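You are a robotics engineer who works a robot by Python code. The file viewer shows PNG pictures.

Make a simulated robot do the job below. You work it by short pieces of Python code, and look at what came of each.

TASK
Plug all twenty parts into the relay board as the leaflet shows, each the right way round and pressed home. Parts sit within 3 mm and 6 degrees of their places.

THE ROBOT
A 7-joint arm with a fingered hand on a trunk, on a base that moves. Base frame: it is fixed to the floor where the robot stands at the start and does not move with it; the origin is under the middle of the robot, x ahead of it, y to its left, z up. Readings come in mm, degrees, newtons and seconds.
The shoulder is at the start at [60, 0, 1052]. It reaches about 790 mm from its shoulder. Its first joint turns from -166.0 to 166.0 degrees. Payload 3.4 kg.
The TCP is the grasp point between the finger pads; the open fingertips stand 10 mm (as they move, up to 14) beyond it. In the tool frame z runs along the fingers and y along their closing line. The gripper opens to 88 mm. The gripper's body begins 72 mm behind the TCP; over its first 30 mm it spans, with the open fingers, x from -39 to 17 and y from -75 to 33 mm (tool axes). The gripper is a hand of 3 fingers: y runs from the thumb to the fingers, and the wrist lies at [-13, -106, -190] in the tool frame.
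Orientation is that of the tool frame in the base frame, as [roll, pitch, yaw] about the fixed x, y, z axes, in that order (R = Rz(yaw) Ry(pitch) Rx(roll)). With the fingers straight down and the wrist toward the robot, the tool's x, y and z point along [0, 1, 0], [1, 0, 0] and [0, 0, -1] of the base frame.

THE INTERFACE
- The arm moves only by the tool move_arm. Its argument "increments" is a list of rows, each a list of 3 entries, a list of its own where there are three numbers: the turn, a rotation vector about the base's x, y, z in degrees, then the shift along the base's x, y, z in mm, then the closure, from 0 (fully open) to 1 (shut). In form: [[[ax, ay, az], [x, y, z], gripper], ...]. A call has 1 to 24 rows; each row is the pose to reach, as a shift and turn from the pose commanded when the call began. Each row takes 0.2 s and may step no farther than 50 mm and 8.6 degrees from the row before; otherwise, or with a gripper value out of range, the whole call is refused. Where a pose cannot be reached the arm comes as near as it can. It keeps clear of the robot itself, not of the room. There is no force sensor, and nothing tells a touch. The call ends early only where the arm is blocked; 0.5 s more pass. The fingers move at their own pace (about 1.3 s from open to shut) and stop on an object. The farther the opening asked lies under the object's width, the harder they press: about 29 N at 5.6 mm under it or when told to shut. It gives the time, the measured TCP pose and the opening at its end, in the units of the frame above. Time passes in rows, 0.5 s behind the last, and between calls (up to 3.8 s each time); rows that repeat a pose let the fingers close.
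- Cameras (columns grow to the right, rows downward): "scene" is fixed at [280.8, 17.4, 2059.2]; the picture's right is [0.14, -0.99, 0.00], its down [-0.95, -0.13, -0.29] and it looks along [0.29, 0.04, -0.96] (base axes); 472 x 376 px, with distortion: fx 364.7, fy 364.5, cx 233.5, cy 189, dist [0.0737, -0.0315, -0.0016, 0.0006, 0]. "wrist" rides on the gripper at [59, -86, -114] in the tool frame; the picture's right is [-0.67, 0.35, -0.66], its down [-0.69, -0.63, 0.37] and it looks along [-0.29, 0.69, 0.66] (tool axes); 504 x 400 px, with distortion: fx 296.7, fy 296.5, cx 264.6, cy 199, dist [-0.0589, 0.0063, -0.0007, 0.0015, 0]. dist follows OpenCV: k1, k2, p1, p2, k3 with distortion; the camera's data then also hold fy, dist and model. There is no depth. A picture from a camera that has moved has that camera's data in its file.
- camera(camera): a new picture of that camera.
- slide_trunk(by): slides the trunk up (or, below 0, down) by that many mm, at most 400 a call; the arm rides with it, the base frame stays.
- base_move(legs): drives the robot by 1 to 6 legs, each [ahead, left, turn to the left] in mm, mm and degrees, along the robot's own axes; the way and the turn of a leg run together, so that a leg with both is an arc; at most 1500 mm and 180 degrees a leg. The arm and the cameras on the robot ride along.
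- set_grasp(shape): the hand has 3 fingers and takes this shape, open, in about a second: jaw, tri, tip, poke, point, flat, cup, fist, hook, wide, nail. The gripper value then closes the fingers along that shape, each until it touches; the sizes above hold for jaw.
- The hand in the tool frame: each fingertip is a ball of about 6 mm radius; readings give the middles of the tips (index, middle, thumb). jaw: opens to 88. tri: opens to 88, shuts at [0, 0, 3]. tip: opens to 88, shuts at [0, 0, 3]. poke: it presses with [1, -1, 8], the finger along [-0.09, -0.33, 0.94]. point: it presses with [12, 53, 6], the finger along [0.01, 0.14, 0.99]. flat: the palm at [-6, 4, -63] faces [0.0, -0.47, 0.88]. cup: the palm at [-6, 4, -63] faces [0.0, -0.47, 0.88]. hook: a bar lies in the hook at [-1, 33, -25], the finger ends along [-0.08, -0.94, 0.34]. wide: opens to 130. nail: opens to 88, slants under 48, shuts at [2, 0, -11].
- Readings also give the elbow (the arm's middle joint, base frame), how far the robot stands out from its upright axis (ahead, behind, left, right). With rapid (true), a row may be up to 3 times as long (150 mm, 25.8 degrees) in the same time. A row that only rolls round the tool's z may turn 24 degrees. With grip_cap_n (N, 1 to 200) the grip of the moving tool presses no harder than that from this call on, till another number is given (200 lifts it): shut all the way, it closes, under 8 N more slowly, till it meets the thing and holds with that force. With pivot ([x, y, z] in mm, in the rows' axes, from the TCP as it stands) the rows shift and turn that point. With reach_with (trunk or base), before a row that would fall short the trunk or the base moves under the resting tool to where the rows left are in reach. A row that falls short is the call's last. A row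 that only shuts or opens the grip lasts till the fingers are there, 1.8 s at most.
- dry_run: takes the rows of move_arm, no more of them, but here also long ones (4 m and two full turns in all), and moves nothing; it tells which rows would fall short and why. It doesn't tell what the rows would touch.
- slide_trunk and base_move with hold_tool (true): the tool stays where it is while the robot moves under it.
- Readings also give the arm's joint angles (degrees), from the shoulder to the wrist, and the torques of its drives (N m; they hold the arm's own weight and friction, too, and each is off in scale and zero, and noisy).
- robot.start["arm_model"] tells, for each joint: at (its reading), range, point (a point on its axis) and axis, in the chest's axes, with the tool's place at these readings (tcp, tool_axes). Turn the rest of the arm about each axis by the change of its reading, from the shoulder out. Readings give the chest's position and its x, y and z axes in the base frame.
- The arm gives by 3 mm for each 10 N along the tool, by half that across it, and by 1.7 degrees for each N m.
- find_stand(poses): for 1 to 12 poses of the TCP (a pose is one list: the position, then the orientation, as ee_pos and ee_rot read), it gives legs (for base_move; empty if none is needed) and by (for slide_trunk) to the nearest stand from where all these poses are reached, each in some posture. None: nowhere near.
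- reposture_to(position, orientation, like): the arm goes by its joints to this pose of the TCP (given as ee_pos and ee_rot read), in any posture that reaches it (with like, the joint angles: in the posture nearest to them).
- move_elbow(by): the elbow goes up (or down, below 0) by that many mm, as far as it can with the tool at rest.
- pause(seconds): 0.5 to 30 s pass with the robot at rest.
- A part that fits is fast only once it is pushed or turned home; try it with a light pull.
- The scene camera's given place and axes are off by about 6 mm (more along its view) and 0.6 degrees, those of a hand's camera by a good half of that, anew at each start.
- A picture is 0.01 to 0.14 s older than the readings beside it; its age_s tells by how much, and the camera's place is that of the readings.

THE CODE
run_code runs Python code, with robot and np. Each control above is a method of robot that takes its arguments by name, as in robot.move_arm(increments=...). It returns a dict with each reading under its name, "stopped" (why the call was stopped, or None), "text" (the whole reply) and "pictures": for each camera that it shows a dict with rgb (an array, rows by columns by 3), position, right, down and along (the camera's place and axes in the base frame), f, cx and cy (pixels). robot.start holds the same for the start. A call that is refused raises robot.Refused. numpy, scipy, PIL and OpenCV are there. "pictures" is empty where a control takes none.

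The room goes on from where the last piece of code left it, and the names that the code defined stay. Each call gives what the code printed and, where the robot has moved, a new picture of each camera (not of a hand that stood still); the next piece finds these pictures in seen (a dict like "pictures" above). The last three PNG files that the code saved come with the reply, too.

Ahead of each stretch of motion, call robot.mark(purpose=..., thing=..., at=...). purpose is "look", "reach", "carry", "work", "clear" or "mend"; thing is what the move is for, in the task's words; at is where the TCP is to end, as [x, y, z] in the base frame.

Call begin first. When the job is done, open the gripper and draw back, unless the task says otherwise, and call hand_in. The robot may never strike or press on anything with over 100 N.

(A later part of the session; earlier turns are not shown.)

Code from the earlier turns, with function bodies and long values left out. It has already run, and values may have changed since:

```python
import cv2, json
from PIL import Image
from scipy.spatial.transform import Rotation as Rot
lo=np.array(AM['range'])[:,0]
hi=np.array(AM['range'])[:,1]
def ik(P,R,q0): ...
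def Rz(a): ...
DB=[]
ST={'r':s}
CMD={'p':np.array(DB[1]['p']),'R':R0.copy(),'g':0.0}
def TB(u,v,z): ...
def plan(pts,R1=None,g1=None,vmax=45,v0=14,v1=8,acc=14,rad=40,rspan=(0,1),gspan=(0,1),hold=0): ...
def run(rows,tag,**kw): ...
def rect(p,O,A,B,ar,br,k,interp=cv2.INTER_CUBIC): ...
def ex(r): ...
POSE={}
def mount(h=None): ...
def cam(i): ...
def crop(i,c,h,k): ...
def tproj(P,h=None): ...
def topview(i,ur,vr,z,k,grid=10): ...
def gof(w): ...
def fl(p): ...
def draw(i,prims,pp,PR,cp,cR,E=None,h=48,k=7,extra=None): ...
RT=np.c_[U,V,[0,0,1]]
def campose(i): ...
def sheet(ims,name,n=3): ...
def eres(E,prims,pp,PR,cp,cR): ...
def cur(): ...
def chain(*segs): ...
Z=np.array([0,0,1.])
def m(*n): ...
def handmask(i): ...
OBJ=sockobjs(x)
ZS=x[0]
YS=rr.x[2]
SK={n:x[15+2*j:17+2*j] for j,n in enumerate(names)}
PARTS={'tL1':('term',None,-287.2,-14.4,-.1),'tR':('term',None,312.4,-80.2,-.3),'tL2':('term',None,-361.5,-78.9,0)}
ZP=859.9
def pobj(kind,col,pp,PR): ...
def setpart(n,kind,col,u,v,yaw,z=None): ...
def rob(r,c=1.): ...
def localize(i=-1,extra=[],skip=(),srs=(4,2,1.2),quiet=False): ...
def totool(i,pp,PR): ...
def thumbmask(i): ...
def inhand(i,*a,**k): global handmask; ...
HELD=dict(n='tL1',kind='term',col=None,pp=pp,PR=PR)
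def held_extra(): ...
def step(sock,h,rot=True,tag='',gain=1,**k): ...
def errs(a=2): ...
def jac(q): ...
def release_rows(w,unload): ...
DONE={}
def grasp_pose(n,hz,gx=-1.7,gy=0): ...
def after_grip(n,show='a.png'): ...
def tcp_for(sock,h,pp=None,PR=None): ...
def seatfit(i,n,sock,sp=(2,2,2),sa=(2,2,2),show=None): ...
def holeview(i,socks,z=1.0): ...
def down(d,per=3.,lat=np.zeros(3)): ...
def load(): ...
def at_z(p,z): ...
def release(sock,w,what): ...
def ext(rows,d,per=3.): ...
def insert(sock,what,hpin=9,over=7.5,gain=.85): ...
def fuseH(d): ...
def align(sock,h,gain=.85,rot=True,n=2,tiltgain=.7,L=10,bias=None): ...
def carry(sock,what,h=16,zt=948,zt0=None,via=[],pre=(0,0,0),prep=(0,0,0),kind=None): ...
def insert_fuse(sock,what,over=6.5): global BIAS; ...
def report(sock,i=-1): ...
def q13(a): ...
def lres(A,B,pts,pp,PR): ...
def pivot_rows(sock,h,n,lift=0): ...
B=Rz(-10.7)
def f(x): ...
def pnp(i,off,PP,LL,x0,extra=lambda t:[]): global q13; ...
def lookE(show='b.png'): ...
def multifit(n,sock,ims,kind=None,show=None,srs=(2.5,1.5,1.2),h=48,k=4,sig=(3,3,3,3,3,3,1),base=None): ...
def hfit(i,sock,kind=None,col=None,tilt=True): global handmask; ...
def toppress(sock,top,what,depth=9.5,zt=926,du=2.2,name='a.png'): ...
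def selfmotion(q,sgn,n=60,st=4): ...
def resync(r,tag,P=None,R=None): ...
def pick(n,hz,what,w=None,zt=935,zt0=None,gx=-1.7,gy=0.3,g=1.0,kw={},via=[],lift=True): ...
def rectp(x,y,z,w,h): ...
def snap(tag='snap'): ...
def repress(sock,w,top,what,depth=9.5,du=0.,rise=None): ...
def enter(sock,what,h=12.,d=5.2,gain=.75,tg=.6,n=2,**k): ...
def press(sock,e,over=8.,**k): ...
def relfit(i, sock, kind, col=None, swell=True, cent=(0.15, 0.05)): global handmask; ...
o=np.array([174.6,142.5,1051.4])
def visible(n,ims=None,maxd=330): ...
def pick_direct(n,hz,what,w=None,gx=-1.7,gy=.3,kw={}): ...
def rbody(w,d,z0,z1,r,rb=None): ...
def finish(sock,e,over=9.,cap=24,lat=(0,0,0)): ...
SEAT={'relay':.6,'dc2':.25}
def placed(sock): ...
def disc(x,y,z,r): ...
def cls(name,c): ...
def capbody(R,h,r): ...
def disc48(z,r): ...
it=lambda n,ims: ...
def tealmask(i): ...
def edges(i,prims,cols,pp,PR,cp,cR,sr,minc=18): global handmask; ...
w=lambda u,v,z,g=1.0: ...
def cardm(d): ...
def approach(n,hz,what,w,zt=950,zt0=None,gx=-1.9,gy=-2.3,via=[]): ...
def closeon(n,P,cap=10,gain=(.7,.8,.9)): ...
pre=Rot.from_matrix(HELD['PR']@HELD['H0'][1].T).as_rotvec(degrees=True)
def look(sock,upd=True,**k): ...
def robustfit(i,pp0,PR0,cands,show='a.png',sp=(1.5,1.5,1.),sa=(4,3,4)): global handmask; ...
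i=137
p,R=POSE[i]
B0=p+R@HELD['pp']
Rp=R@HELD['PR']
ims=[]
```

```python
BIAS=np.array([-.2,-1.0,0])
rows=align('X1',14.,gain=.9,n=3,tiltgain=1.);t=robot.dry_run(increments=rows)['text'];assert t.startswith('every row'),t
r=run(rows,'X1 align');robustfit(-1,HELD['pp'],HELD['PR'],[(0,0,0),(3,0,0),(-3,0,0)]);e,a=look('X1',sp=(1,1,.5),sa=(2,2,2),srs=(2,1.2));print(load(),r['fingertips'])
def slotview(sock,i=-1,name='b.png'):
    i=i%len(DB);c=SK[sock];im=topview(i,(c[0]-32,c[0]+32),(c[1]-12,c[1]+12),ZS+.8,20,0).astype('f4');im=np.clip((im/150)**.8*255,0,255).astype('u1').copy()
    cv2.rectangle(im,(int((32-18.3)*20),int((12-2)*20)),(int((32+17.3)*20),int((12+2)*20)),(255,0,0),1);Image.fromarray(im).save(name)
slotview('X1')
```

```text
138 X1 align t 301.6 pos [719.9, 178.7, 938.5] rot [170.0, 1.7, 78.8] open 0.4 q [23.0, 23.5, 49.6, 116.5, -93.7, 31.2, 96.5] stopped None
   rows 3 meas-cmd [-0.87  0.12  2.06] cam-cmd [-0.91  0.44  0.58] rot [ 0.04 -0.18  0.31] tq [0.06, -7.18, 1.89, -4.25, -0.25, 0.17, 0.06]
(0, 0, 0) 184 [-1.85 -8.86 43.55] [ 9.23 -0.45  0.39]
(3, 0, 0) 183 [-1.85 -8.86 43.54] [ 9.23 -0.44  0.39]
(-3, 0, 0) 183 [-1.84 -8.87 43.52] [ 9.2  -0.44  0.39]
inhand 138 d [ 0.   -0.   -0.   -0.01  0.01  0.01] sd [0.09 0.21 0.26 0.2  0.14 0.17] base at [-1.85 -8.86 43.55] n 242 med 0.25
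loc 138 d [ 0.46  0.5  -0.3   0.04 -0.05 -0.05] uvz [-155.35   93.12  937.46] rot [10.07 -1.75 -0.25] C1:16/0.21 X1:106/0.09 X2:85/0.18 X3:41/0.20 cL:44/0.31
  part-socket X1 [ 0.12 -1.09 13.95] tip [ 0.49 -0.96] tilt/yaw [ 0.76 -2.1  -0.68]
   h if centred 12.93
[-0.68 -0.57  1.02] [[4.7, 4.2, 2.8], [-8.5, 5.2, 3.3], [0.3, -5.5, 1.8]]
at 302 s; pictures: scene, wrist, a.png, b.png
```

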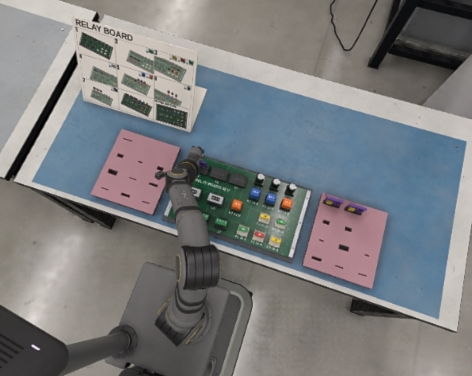

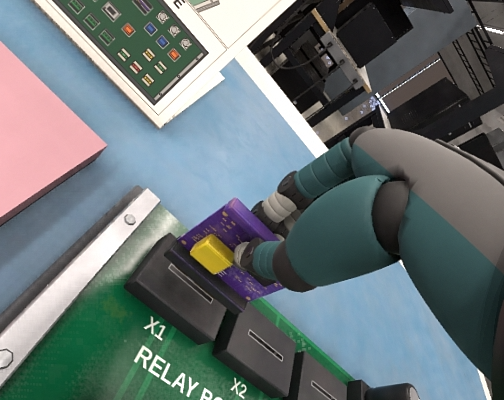

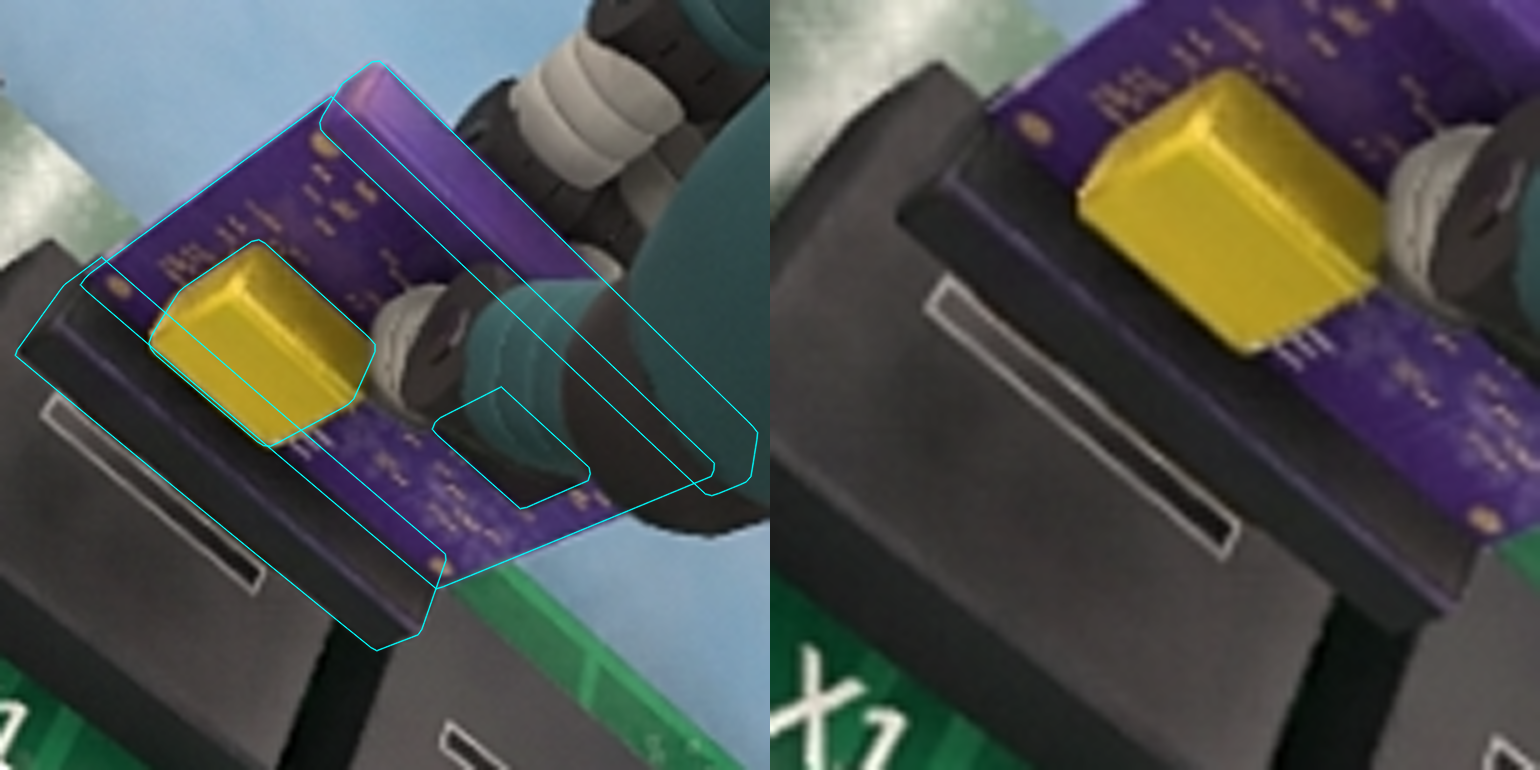

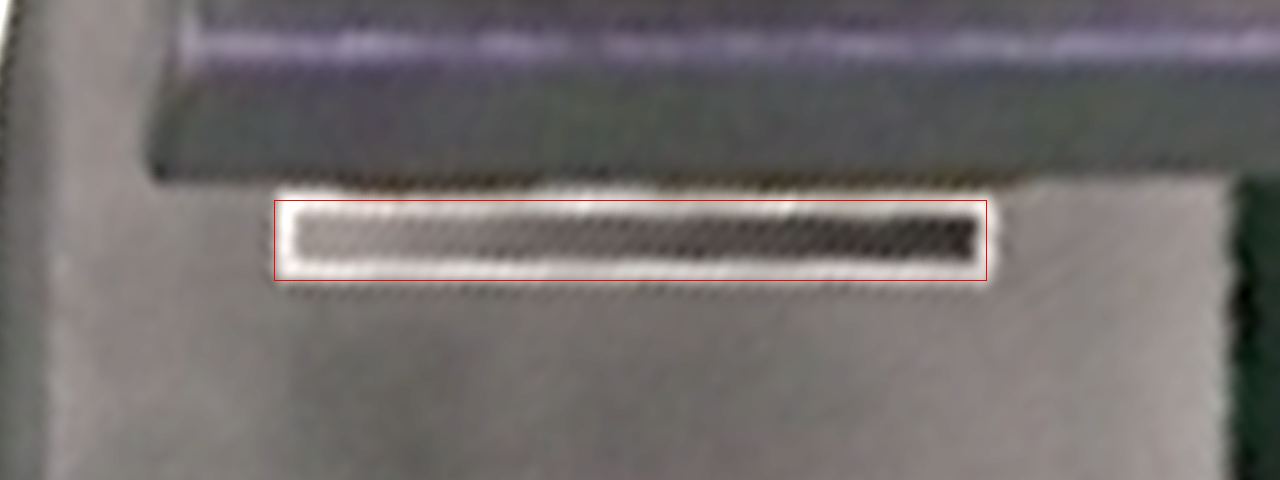

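```python
BIAS=np.array([-.1,-1.0,0]);e,a=enter('X1','card X1',h=12.3,d=5.6,gain=.8,tg=.7);slotview('X1')
```

```text
139 X1 enter t 303.1 pos [720.9, 175.5, 931.5] rot [170.5, 0.1, 79.1] open 0.5 q [23.7, 24.1, 49.1, 116.8, -95.1, 29.1, 97.9] stopped None
   rows 5 meas-cmd [-0.14 -2.11  2.26] cam-cmd [-0.21 -1.02  1.46] rot [ 0.17 -0.25 -0.09] tq [0.58, -6.4, 1.5, -3.3, -0.16, 0.0, 0.04]
inhand 139 d [ 0.01  0.08 -0.12  0.02  0.9  -0.7 ] sd [0.1  0.22 0.28 0.2  0.15 0.19] base at [-1.31 -8.77 43.45] n 245 med 0.29
loc 139 d [ 0.22  0.95  0.5  -0.03 -0.05 -0.03] uvz [-153.16   94.29  931.6 ] rot [ 9.53 -0.21 -0.06] C1:16/0.10 X1:98/0.13 X2:77/0.15 X3:44/0.28 cL:48/0.30
  part-socket X1 [ 0.6  -0.25  8.14] tip [ 0.56 -0.22] tilt/yaw [0.2  0.2  0.47]
   h if centred 8.22
[0.59 0.16 2.36] [[4.7, 4.2, 2.8], [-8.5, 5.2, 3.3], [0.3, -5.5, 1.8]]
at 303 s; pictures: scene, wrist, a.png, b.png
```

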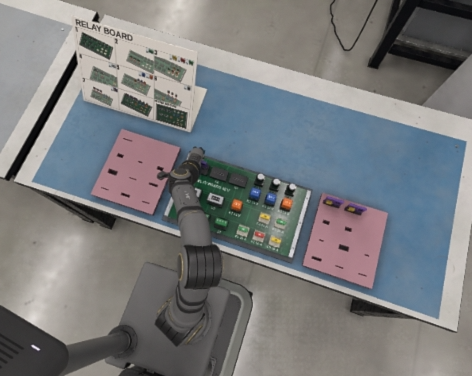

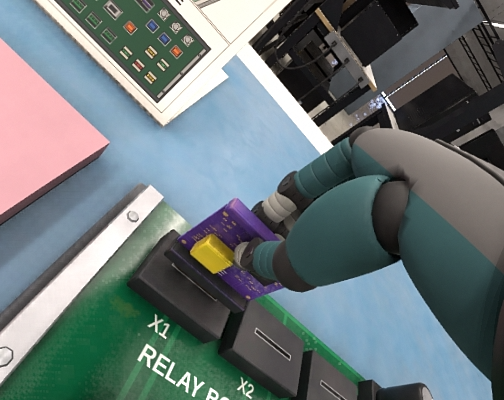

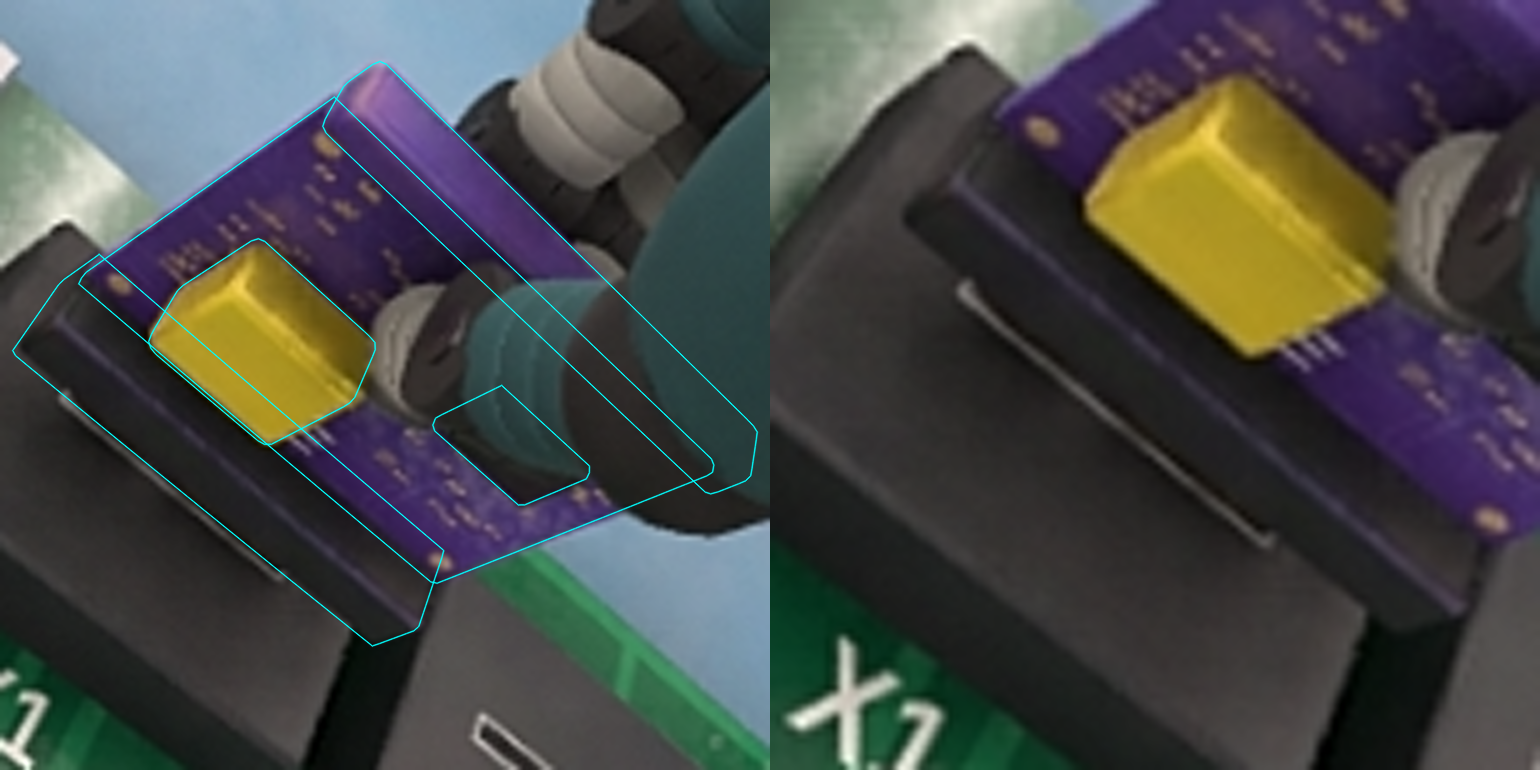

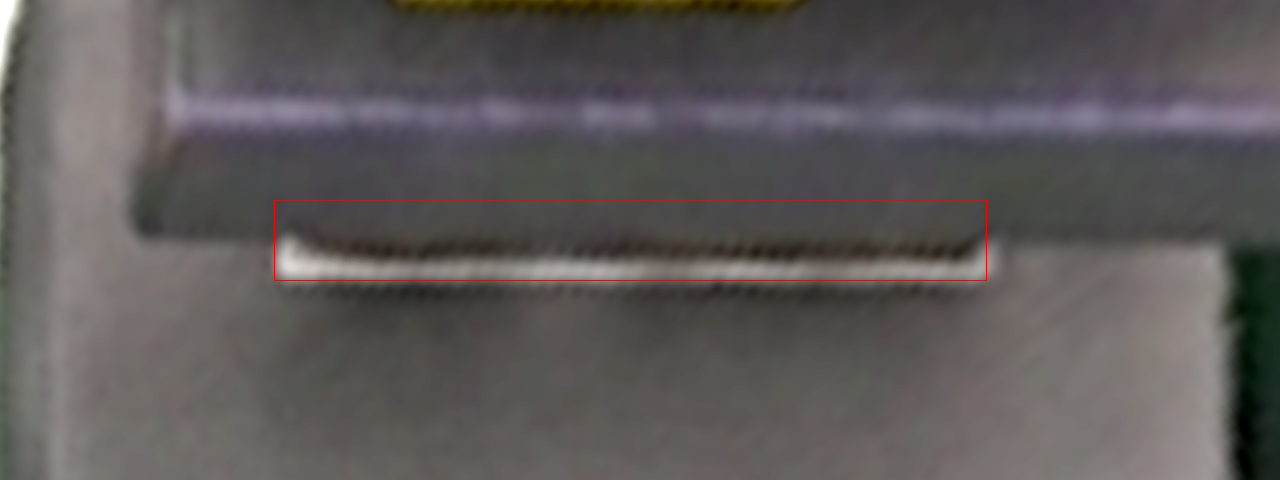

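```python
r=run(down(4.5,2.3),'X1 push',grip_cap_n=15);e,a=look('X1',sp=(1,1,1),sa=(2,2,2),srs=(4,2,1.2));print(load(),r['fingertips'])
```

```text
140 X1 push t 303.7 pos [720.6, 177.2, 930.0] rot [170.4, 0.0, 79.0] open 0.0 q [23.4, 24.5, 48.8, 116.9, -96.2, 29.3, 98.9] stopped None
   rows 2 meas-cmd [-0.44 -0.41  5.26] cam-cmd [-0.17 -0.83  3.26] rot [ 0.25 -0.37 -0.19] tq [-0.31, -3.83, 0.91, -1.58, 0.09, 0.06, -0.01]
inhand 140 d [ 0.19  0.32 -0.26 -0.19 -0.74 -0.25] sd [0.11 0.25 0.32 0.22 0.15 0.18] base at [-1.68 -8.31 43.19] n 257 med 0.26
loc 140 d [-0.19  0.4   0.66 -0.06 -0.03  0.02] uvz [-153.45   93.68  929.66] rot [ 9.67 -0.17 -0.1 ] C1:15/0.10 X1:104/0.11 X2:79/0.17 X3:44/0.29 cL:42/0.29
  part-socket X1 [ 0.65 -0.34  6.53] tip [ 0.75 -0.25] tilt/yaw [ 0.52 -0.54  0.56]
   h if centred 6.54
[ 0.31 -0.44  4.92] [[6.6, 3.9, 2.8], [-8.5, 5.2, 3.3], [-0.3, -3.3, 1.5]]
at 304 s; pictures: scene, wrist, a.png
```

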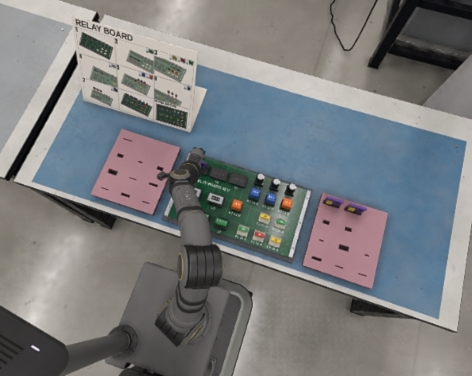

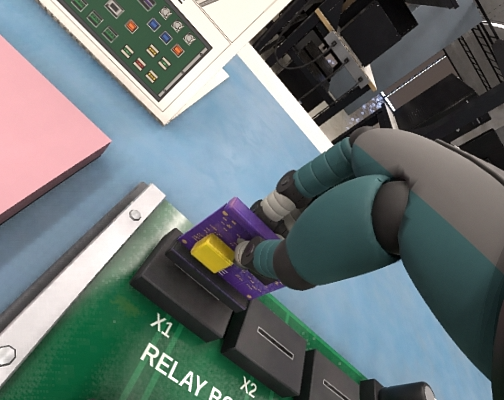

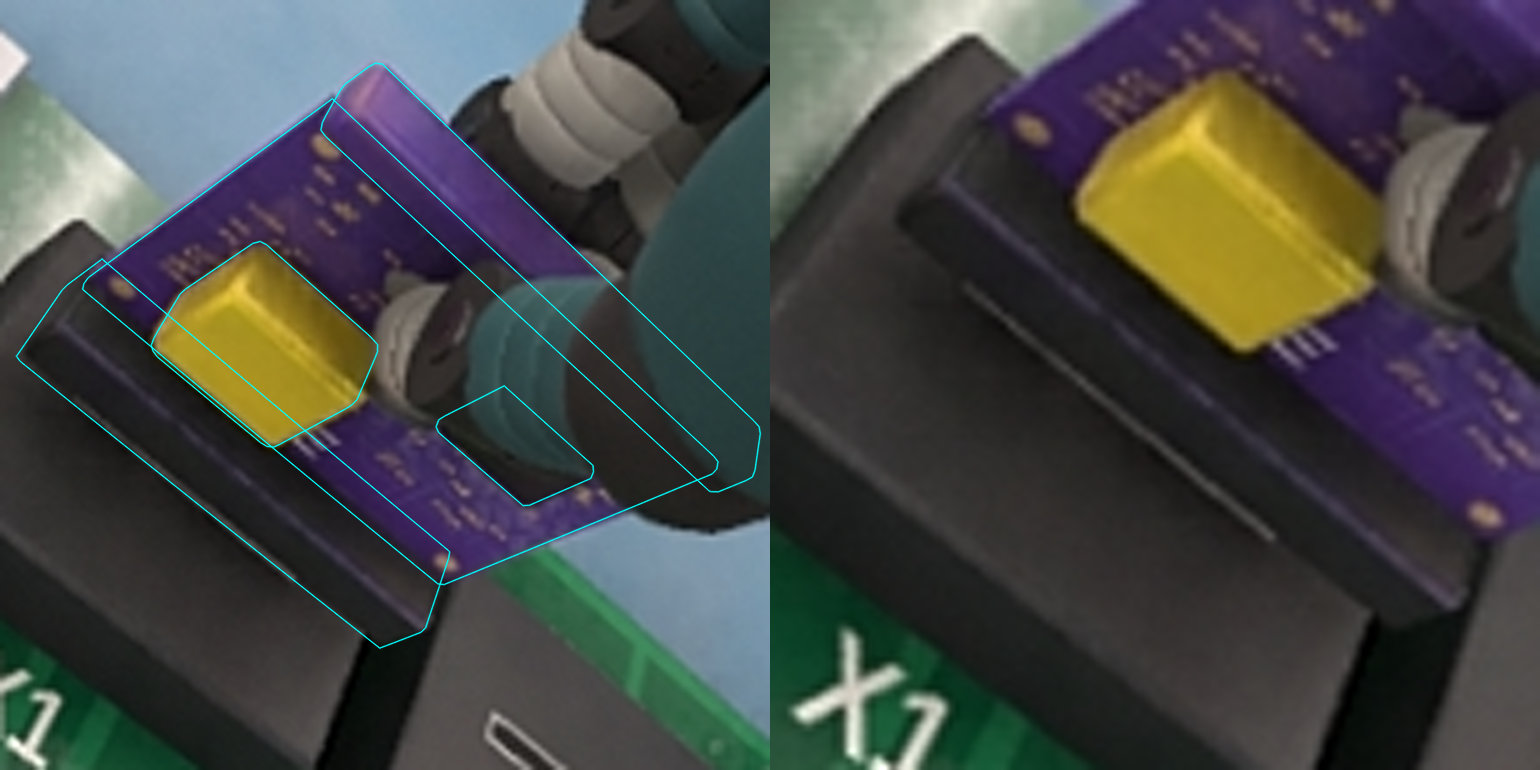

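```python
e,a=finish('X1',e,over=9.5,cap=19,lat=(0,0,0))
```

```text
141 X1 press t 305.1 pos [719.9, 177.5, 922.1] rot [170.1, 0.1, 79.1] open 0.2 q [22.5, 25.9, 47.9, 117.1, -99.8, 29.7, 101.9] stopped None
   rows 4 meas-cmd [-1.14 -0.11  9.49] cam-cmd [-0.65 -0.4   7.99] rot [ 0.09 -0.64 -0.08] tq [-0.19, 1.12, -1.0, 2.67, 1.03, -0.18, -0.2]
inhand 141 d [-1.07  1.32  0.54  0.77  0.5   0.7 ] sd [0.11 0.26 0.32 0.24 0.16 0.18] base at [-2.31 -7.52 42.13] n 223 med 0.18
loc 141 d [ 0.33  0.74  0.74 -0.09 -0.03  0.04] uvz [-154.14   93.48  922.09] rot [ 9.98 -0.19  0.03] C1:18/0.14 X1:102/0.12 X2:107/0.11 X3:43/0.24 cL:23/0.22
  part-socket X1 [0.62 0.29 0.14] tip [0.61 0.3 ] tilt/yaw [0.07 0.04 0.08]
   h if centred 0.74
[-0.38 -0.64  9.48] [[3.7, 4.5, 3.2], [-9.1, 5.7, 3.2], [-1.0, -3.2, 1.5]]
   hfit 141 X1 h 0.38 tilt 0.3 u 0.32 224
relfit 141 X1 h 0.35 shift [ 0.13  0.14 -0.11] du 0.31 tilt 0.2 swell 0.06 -0.11 223 115
at 305 s; pictures: scene, wrist, a.png
```

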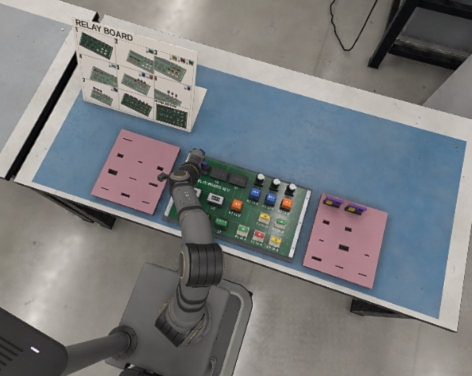

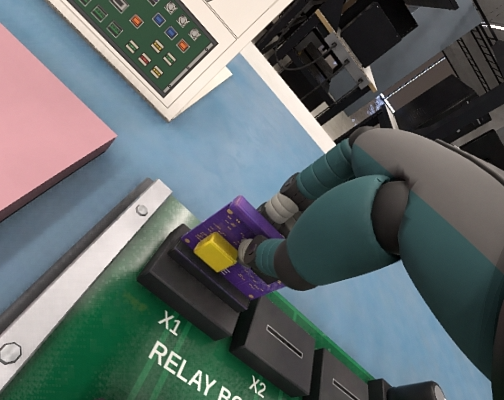

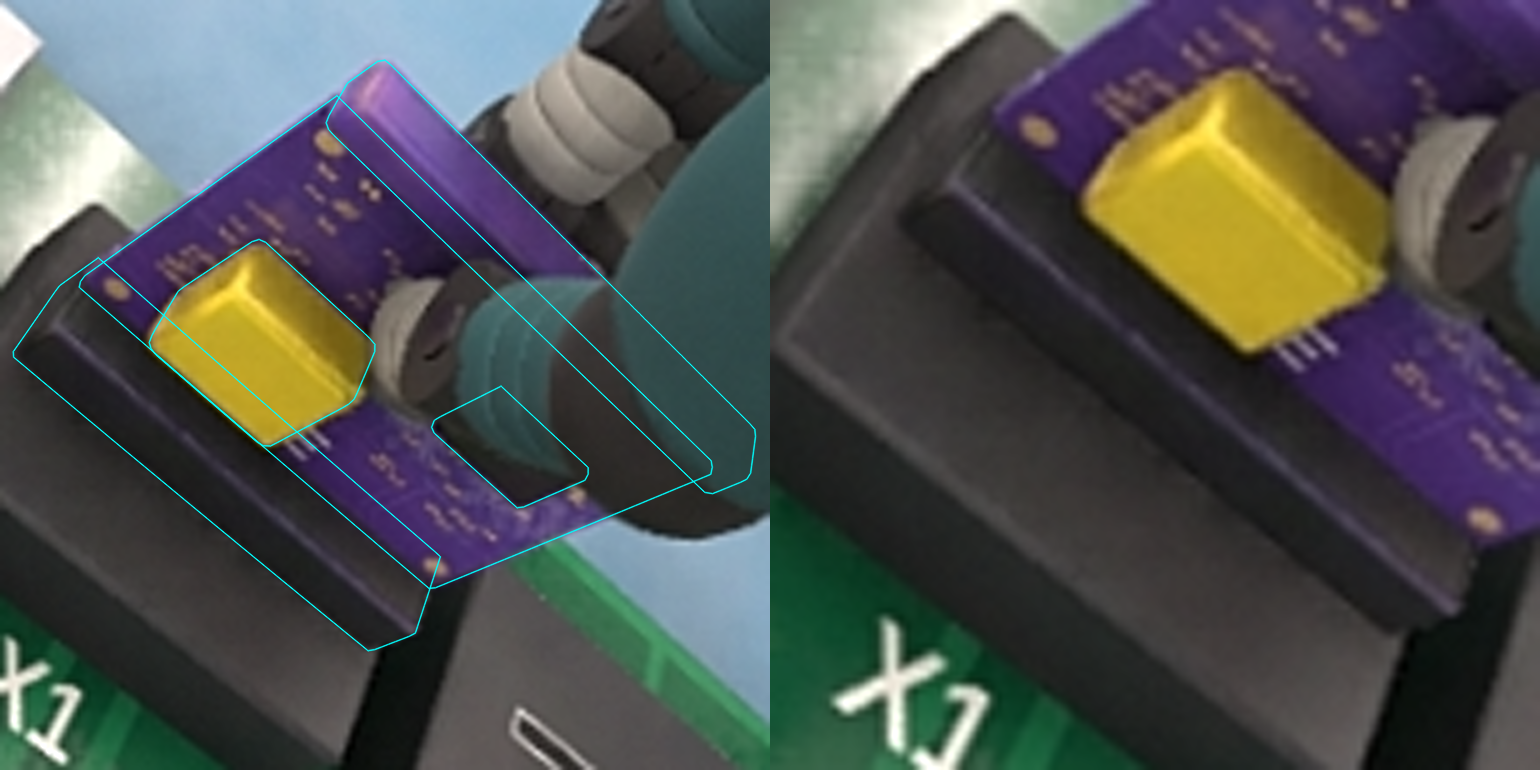

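```python
SEAT['card']=.4
def placed(sock):
    n=HELD['n'];d=np.array([.55,0]) if HELD['kind']=='card' else 0
    setpart(n,HELD['kind'],HELD['col'],*(SK[sock]+d),YS,z=ZS+SEAT.get(HELD['kind'],0));DONE[sock]=n
PPc=np.array([-1.7,-8.8,44.3]);PRc=ex([9.4,0,0])@np.diag([-1,1,-1.])
_gp=grasp_pose
def grasp_pose(n,hz,gx=-1.7,gy=0):
    kind,col,u,v,yaw=PARTS[n]
    if kind!='card': return _gp(n,hz,gx,gy)
    R=RT@Rz(YS)@PRc.T;return TB(u,v,ZP)-R@PPc,R
print(Rot.from_matrix(grasp_pose('xR1',0)[1]@CMD['R'].T).as_rotvec(degrees=True))
OFF=RT@[.5,.8,.3]
P,R=grasp_pose('xR1',0);un=load()[2]+.7;c=CMD['p']
rows=chain(*release_rows(26,un),([at_z(c,960),at_z(P-OFF,950),P-OFF],R,None,dict(v0=10,acc=14,v1=3,rad=[14,24],rspan=(.1,.8))))
t=robot.dry_run(increments=rows)['text'];print(len(rows),t)
```

```text
[ 0.29 -0.17  0.1 ]
18 every row is in reach
fingertips at the last pose, as now bent (base frame): [[662.0, -281.0, 903.0], [661.0, -293.0, 903.0], [653.0, -284.0, 904.0]]
at 305 s; pictures: scene, wrist
```

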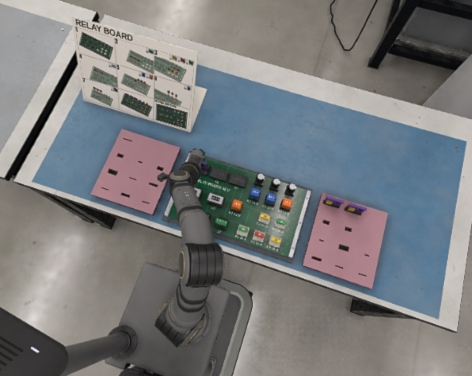

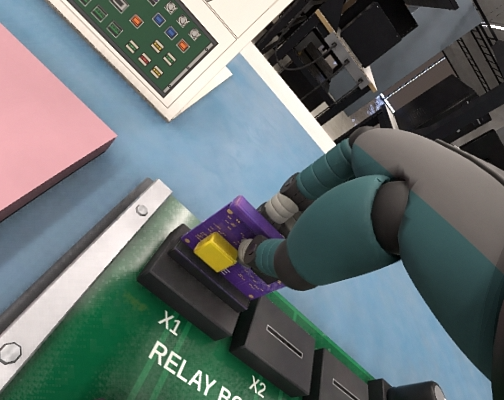

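```python
print(lo,hi)
q=np.array(DB[-1]['q'],float)
for u,v,z in [(-152,93,960),(-82,95,958),(-12,97,956),(60,100,955),(160,105,953),(250,110,951),(312,115,950),(312,115,904),(312,115,990),(200,108,990),(60,98,990),(-12,93,990),(-82,93,975),(-82,93,922)]:
    q,er=ik(TB(u,v,z),R,q);print((u,v,z),q.round(0),round(er,1))
```

```text
[-164.  -84. -147.    2. -164. -115. -172.] [164. 118. 147. 147. 164. 115. 172.]
(-152, 93, 960) [ -6.  24.  51.  14. -78.  28.  38.] 498.8
(-82, 95, 958) [  1.  23.  53.  14. -73.  28.  33.] 485.9
(-12, 97, 956) [  9.  22.  55.  14. -69.  29.  28.] 476.4
(60, 100, 955) [ 17.  22.  58.  14. -64.  28.  22.] 471.2
(160, 105, 953) [ 28.  22.  60.  14. -57.  27.  15.] 469.9
(250, 110, 951) [ 37.  23.  62.  14. -51.  26.   9.] 474.6
(312, 115, 950) [ 43.  24.  63.  14. -47.  25.   5.] 482.0
(312, 115, 904) [ 42.  25.  59.  14. -43.  27.   3.] 448.7
(312, 115, 990) [ 43.  23.  62.  14. -47.  23.   6.] 511.5
(200, 108, 990) [ 32.  21.  56.  14. -50.  25.  13.] 499.8
(60, 98, 990) [ 17.  21.  54.  14. -61.  26.  23.] 496.6
(-12, 93, 990) [  9.  21.  52.  14. -67.  27.  28.] 500.3
(-82, 93, 975) [  1.  22.  52.  14. -72.  28.  33.] 497.8
(-82, 93, 922) [ -0.  23.  49.  14. -68.  30.  31.] 458.9
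at 305 s; pictures: none, as the robot has not moved
```

```python
q=np.array(DB[-1]['q'],float)
for u,v,z in [(-152,93,922),(-152,93,960),(-82,95,958),(-12,97,956),(60,100,955),(160,105,953),(250,110,951),(312,115,950),(312,115,904),(312,115,990),(200,108,990),(60,98,990),(-12,93,990),(-82,93,975),(-82,93,922)]:
    q,er=ik(B.T@(TB(u,v,z)-o),B.T@R,q);print((u,v,z),q.round(0),round(er,1))
```

```text
(-152, 93, 922) [ 23.  25.  48. 118. -99.  29. 101.] 0.0
(-152, 93, 960) [ 28.  20.  53. 116. -84.  28.  88.] 0.0
(-82, 95, 958) [ 39.  15.  51. 120. -82.  17.  81.] 0.0
(-12, 97, 956) [ 54.  17.  55. 121. -75.  10.  65.] 0.0
(60, 100, 955) [ 74.  28.  68. 117. -69.  12.  43.] 0.0
(160, 105, 953) [ 86.  48.  75. 106. -63.  22.  16.] 0.0
(250, 110, 951) [ 87.  63.  78.  90. -59.  33.  -5.] 0.0
(312, 115, 950) [ 84.  71.  80.  74. -56.  41. -19.] 0.0
(312, 115, 904) [ 84.  75.  77.  76. -58.  36. -19.] 0.0
(312, 115, 990) [ 84.  68.  83.  71. -53.  46. -19.] 0.0
(200, 108, 990) [ 89.  54.  81.  97. -56.  32.   3.] 0.0
(60, 98, 990) [ 82.  28.  78. 115. -55.  18.  30.] 0.0
(-12, 93, 990) [ 71.  16.  74. 119. -56.  15.  45.] 0.0
(-82, 93, 975) [ 51.  16.  65. 119. -77.  20.  74.] 0.0
(-82, 93, 922) [  47.   28.   62.  122. -106.   26.   96.] 0.0
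at 305 s; pictures: none, as the robot has not moved
```

```python
release('X1',26,'card X1')
def approach(n,what,w,zt=950,zt0=None,via=[]):
    P,R=grasp_pose(n,0);robot.mark(purpose='reach',thing=what,at=fl(P));G=P-OFF
    rows=plan([at_z(CMD['p'],zt0 or zt)]+via+[at_z(G,zt),G],R,gof(w),v0=10,acc=14,v1=3,rad=[13]+[50]*len(via)+[22],rspan=(.1,.8),gspan=(.25,.7))
    t=robot.dry_run(increments=rows)['text'];assert t.startswith('every row'),t
    r=run(rows,'around '+n);EE=localize(-1,srs=(6,3,2,1.2));print('load',load(),'err',RT.T@(cur()[0]-P));i=len(DB)-1
    Image.fromarray(draw(i,*OBJ[n][:1],*OBJ[n][2:],*campose(i),EE.get(n),h=80,k=5)).save('a.png');return P
Pg=approach('xR1','card X2',26,zt=948,zt0=961)
```

```text
142 release X1 t 307.0 pos [721.3, 175.9, 923.0] rot [170.6, 0.2, 79.1] open 24.8 q [22.8, 25.3, 48.0, 117.1, -98.0, 29.3, 100.4] stopped None
   rows 3 meas-cmd [ 0.26 -1.71  0.21] cam-cmd [-1.36 -1.07 -0.17] rot [ 0.09 -0.13 -0.09] tq [0.1, -6.86, 1.93, -4.15, -0.24, 0.12, 0.02]
143 around xR1 t 310.5 pos [655.6, -285.8, 907.8] rot [170.4, 0.0, 79.1] open 25.3 q [83.4, 73.6, 75.1, 75.1, -55.1, 35.5, -20.5] stopped None
   rows 15 meas-cmd [-0.39 -3.27  3.06] cam-cmd [-0.02 -2.74  0.12] rot [-0.04 -0.2  -0.18] tq [0.17, -11.34, 5.67, -1.63, 0.14, -0.48, 0.07]
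loc 143 d [ 0.49  1.2   0.06 -0.06 -0.   -0.01] uvz [312.18 116.26 906.39] rot [ 9.56 -0.14 -0.03] C3:57/0.10 xR1:217/0.16 xR2:249/0.13
load [1.72 0.61 1.64] err [ 1.22 -0.19  1.34]
at 311 s; pictures: scene, wrist, a.png
```

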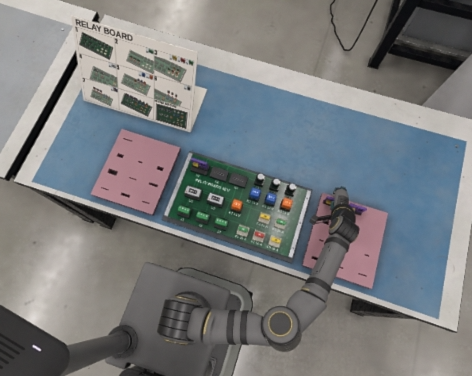

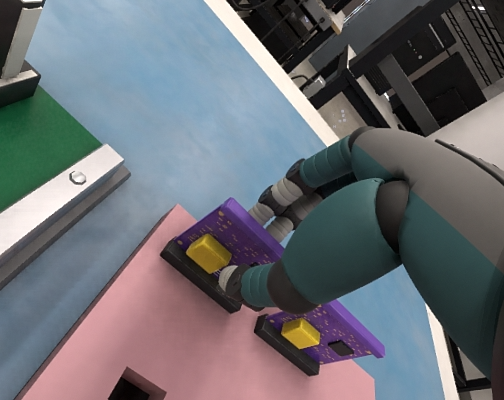

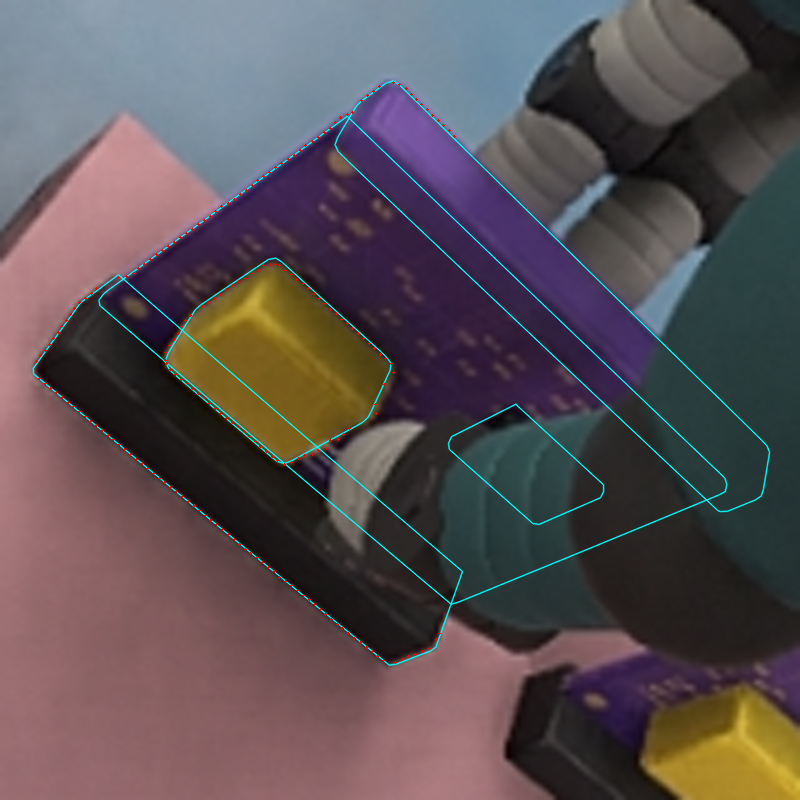

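```python
closeon('xR1',Pg)
def carry_card(sock,what,h=15,zt=988,zt0=975):
    HELD['pp']=np.array([HELD['pp'][0],-8.8-(HELD['pp'][2]-43.5)*.165,HELD['pp'][2]-.5]);HELD['PR']=PRc.copy()
    P,R=tcp_for(sock,h);G=P-RT@[-.3,-.4,.8];robot.mark(purpose='carry',thing=what,at=fl(P-Z*h));c=CMD['p']
    rows=plan([at_z(c,zt0),at_z(c+(G-c)*.2,zt),at_z(G,zt),G],R,v0=6,acc=11,v1=3,rad=[30,30,26],rspan=(.3,.8))
    t=robot.dry_run(increments=rows)['text'];assert t.startswith('every row'),t
    run(rows,'hover '+sock);robustfit(-1,HELD['pp'],HELD['PR'],[(0,0,0),(3,0,0),(-3,0,0)])
    out=look(sock,sp=(1,1,.5),sa=(2,2,2),srs=(2,1.2));print(load(),ST['r']['fingertips']);slotview(sock);return out
print(Rot.from_matrix(HELD['PR']@PRc.T).as_rotvec(degrees=True),HELD['pp'])
BIAS=np.array([.5,-.15,0])
if np.abs(Rot.from_matrix(HELD['PR']@PRc.T).as_rotvec(degrees=True)).max()<4: e,a=carry_card('X2','card X2')
```

```text
144 grip xR1 t 313.1 pos [658.0, -284.4, 906.1] rot [170.4, 0.0, 79.1] open 0.0 q [83.2, 73.4, 74.8, 75.3, -55.3, 35.2, -20.0] stopped None
   rows 2 meas-cmd [ 1.7  -2.68  2.57] cam-cmd [ 1.89 -2.82  1.11] rot [-0.04 -0.2  -0.18] tq [-0.14, -11.21, 5.53, -1.55, 0.14, -0.51, 0.06]
[[6.6, 1.8, 3.4], [-8.6, 3.7, 3.2], [0.1, -7.2, 2.6]]
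loc 144 d [-0.83  1.29 -0.19 -0.02  0.02  0.04] uvz [310.86 117.01 905.18] rot [ 9.55 -0.07 -0.  ] C3:56/0.11 xR2:299/0.16
H0 [-1.77 -9.49 44.32]
inhand 144 d [ 0.49 -2.16 -0.74 -2.98 -0.39 -3.81] sd [0.09 0.21 0.28 0.17 0.12 0.14] base at [-2.11 -9.34 44.  ] n 251 med 0.12
[1.25 1.21 1.64]
[-2.83 -0.33 -3.93] [-2.11 -9.34 44.  ]
145 hover X2 t 317.2 pos [708.4, 108.7, 937.5] rot [170.4, 0.0, 79.1] open 0.0 q [38.6, 19.9, 51.9, 120.8, -96.0, 19.3, 92.8] stopped None
   rows 15 meas-cmd [-0.44  0.16 -0.23] cam-cmd [-0.21  0.03 -0.54] rot [-0.04 -0.2  -0.18] tq [0.26, -5.51, 1.45, -4.25, -0.2, -0.02, 0.06]
(0, 0, 0) 187 [-0.61 -8.93 43.86] [-3.35  1.2  -4.22]
(3, 0, 0) 187 [-0.61 -8.93 43.87] [-3.34  1.2  -4.22]
(-3, 0, 0) 185 [-0.6  -8.93 43.85] [-3.36  1.2  -4.22]
inhand 145 d [ 0.04 -0.07 -0.1  -0.05 -0.02 -0.01] sd [0.09 0.2  0.27 0.16 0.13 0.15] base at [-0.58 -8.97 43.77] n 241 med 0.15
loc 145 d [ 0.41  0.23 -0.35 -0.1  -0.21 -0.03] uvz [-83.96  94.99 937.  ] rot [ 9.76 -0.13  0.  ] C1:46/0.12 U1:19/0.27 X1:99/0.13 X2:92/0.11 X3:109/0.32 cR1:49/0.24 cL:92/0.19 xL:261/0.19
  part-socket X2 [-0.98  0.5  13.18] tip [-1.07  1.13] tilt/yaw [3.61 0.38 4.4 ]
   h if centred 13.14
[-0.33  0.02 -0.73] [[6.6, 1.8, 3.4], [-8.6, 3.7, 3.2], [1.0, -6.4, 2.3]]
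at 317 s; pictures: scene, wrist, c.png, a.png, b.png
```

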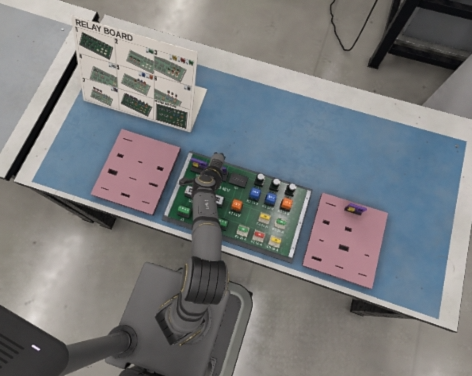

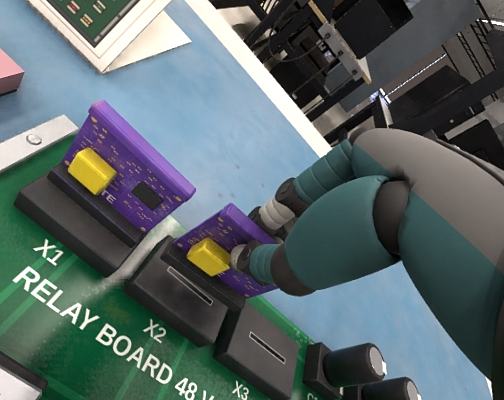

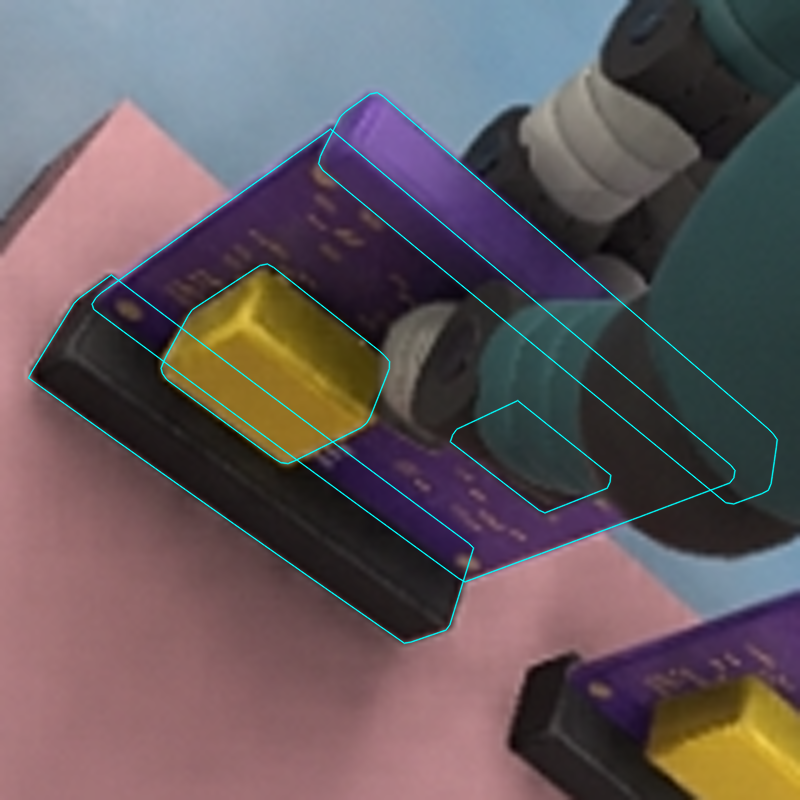

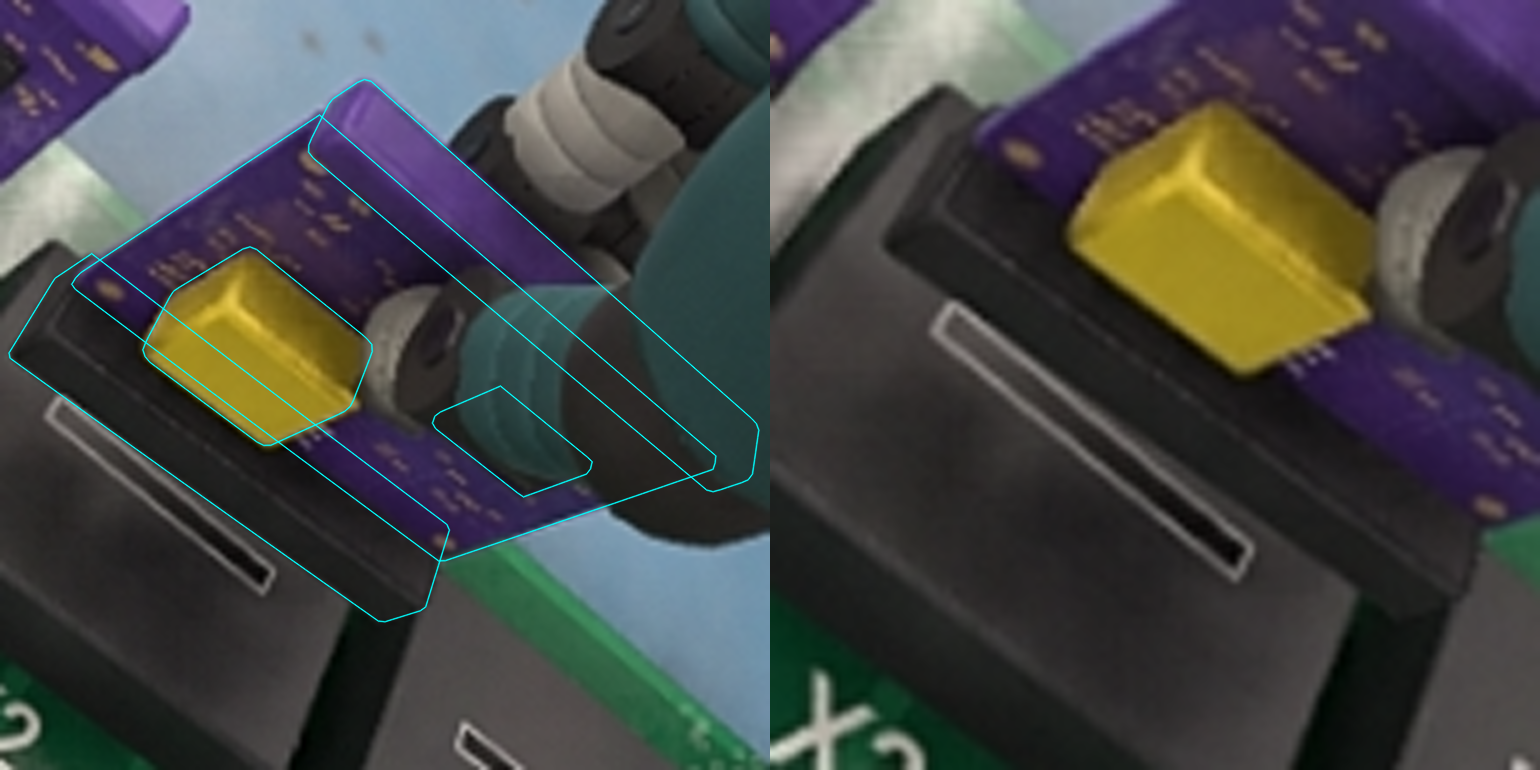

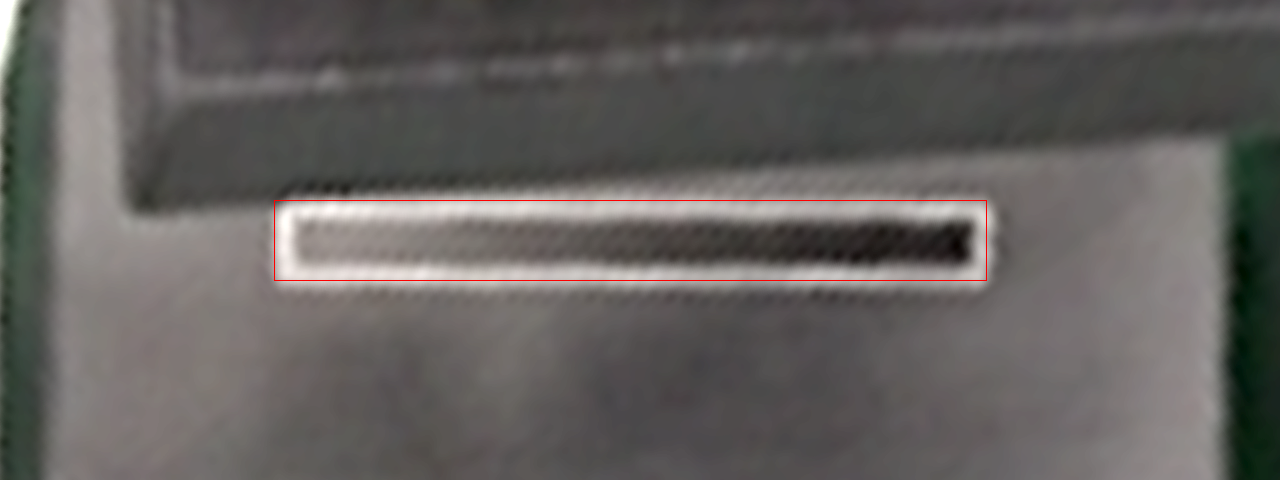

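```python
hfit(145,'X1','card');relfit(145,'X1','card',cent=(.5,.05))
rows=align('X2',12.5,gain=.9,n=2,tiltgain=.9,L=8);t=robot.dry_run(increments=rows)['text'];assert t.startswith('every row'),t
r=run(rows,'X2 align');robustfit(-1,HELD['pp'],HELD['PR'],[(0,0,0),(3,0,3)]);e,a=look('X2',sp=(1,1,.5),sa=(2,2,2),srs=(2,1.2));print(load(),r['fingertips']);slotview('X2')
```

```text
hfit 145 X1 h 0.41 tilt 0.1 u 0.47 425
relfit 145 X1 h 0.69 shift [ 0.69  0.18 -0.41] du -0.16 tilt 0.0 swell -0.05 -0.02 423 119
146 X2 align t 318.2 pos [711.0, 105.1, 937.4] rot [173.8, 0.3, 74.9] open 0.0 q [37.2, 22.0, 52.6, 117.1, -83.2, 25.1, 82.8] stopped None
   rows 2 meas-cmd [ 0.44 -1.82  0.51] cam-cmd [-0.47 -1.02  0.64] rot [ 0.15 -0.07  0.  ] tq [0.04, -5.85, 1.72, -4.63, -0.25, 0.0, 0.04]
(0, 0, 0) 201 [-0.52 -8.86 43.69] [-3.59  1.25 -4.25]
(3, 0, 3) 201 [-0.52 -8.86 43.7 ] [-3.58  1.25 -4.24]
inhand 146 d [-0.   -0.01 -0.01 -0.    0.   -0.01] sd [0.09 0.2  0.27 0.16 0.12 0.15] base at [-0.52 -8.87 43.68] n 242 med 0.14
loc 146 d [ 0.31  1.07 -0.43 -0.09 -0.26 -0.02] uvz [-82.06  97.31 937.03] rot [ 6.5  -0.59 -4.29] C1:60/0.16 C2:8/0.30 U1:29/0.28 X1:122/0.13 X2:106/0.12 X3:126/0.31 cR1:54/0.24 cL:82/0.17 xL:240/0.23
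  part-socket X2 [ 0.73  0.35 13.47] tip [0.67 0.44] tilt/yaw [0.55 0.33 0.1 ]
   h if centred 14.43
[0.29 0.35 0.14] [[6.6, 1.8, 3.4], [-8.6, 3.7, 3.2], [1.0, -6.4, 2.3]]
at 318 s; pictures: scene, wrist, a.png, b.png
```

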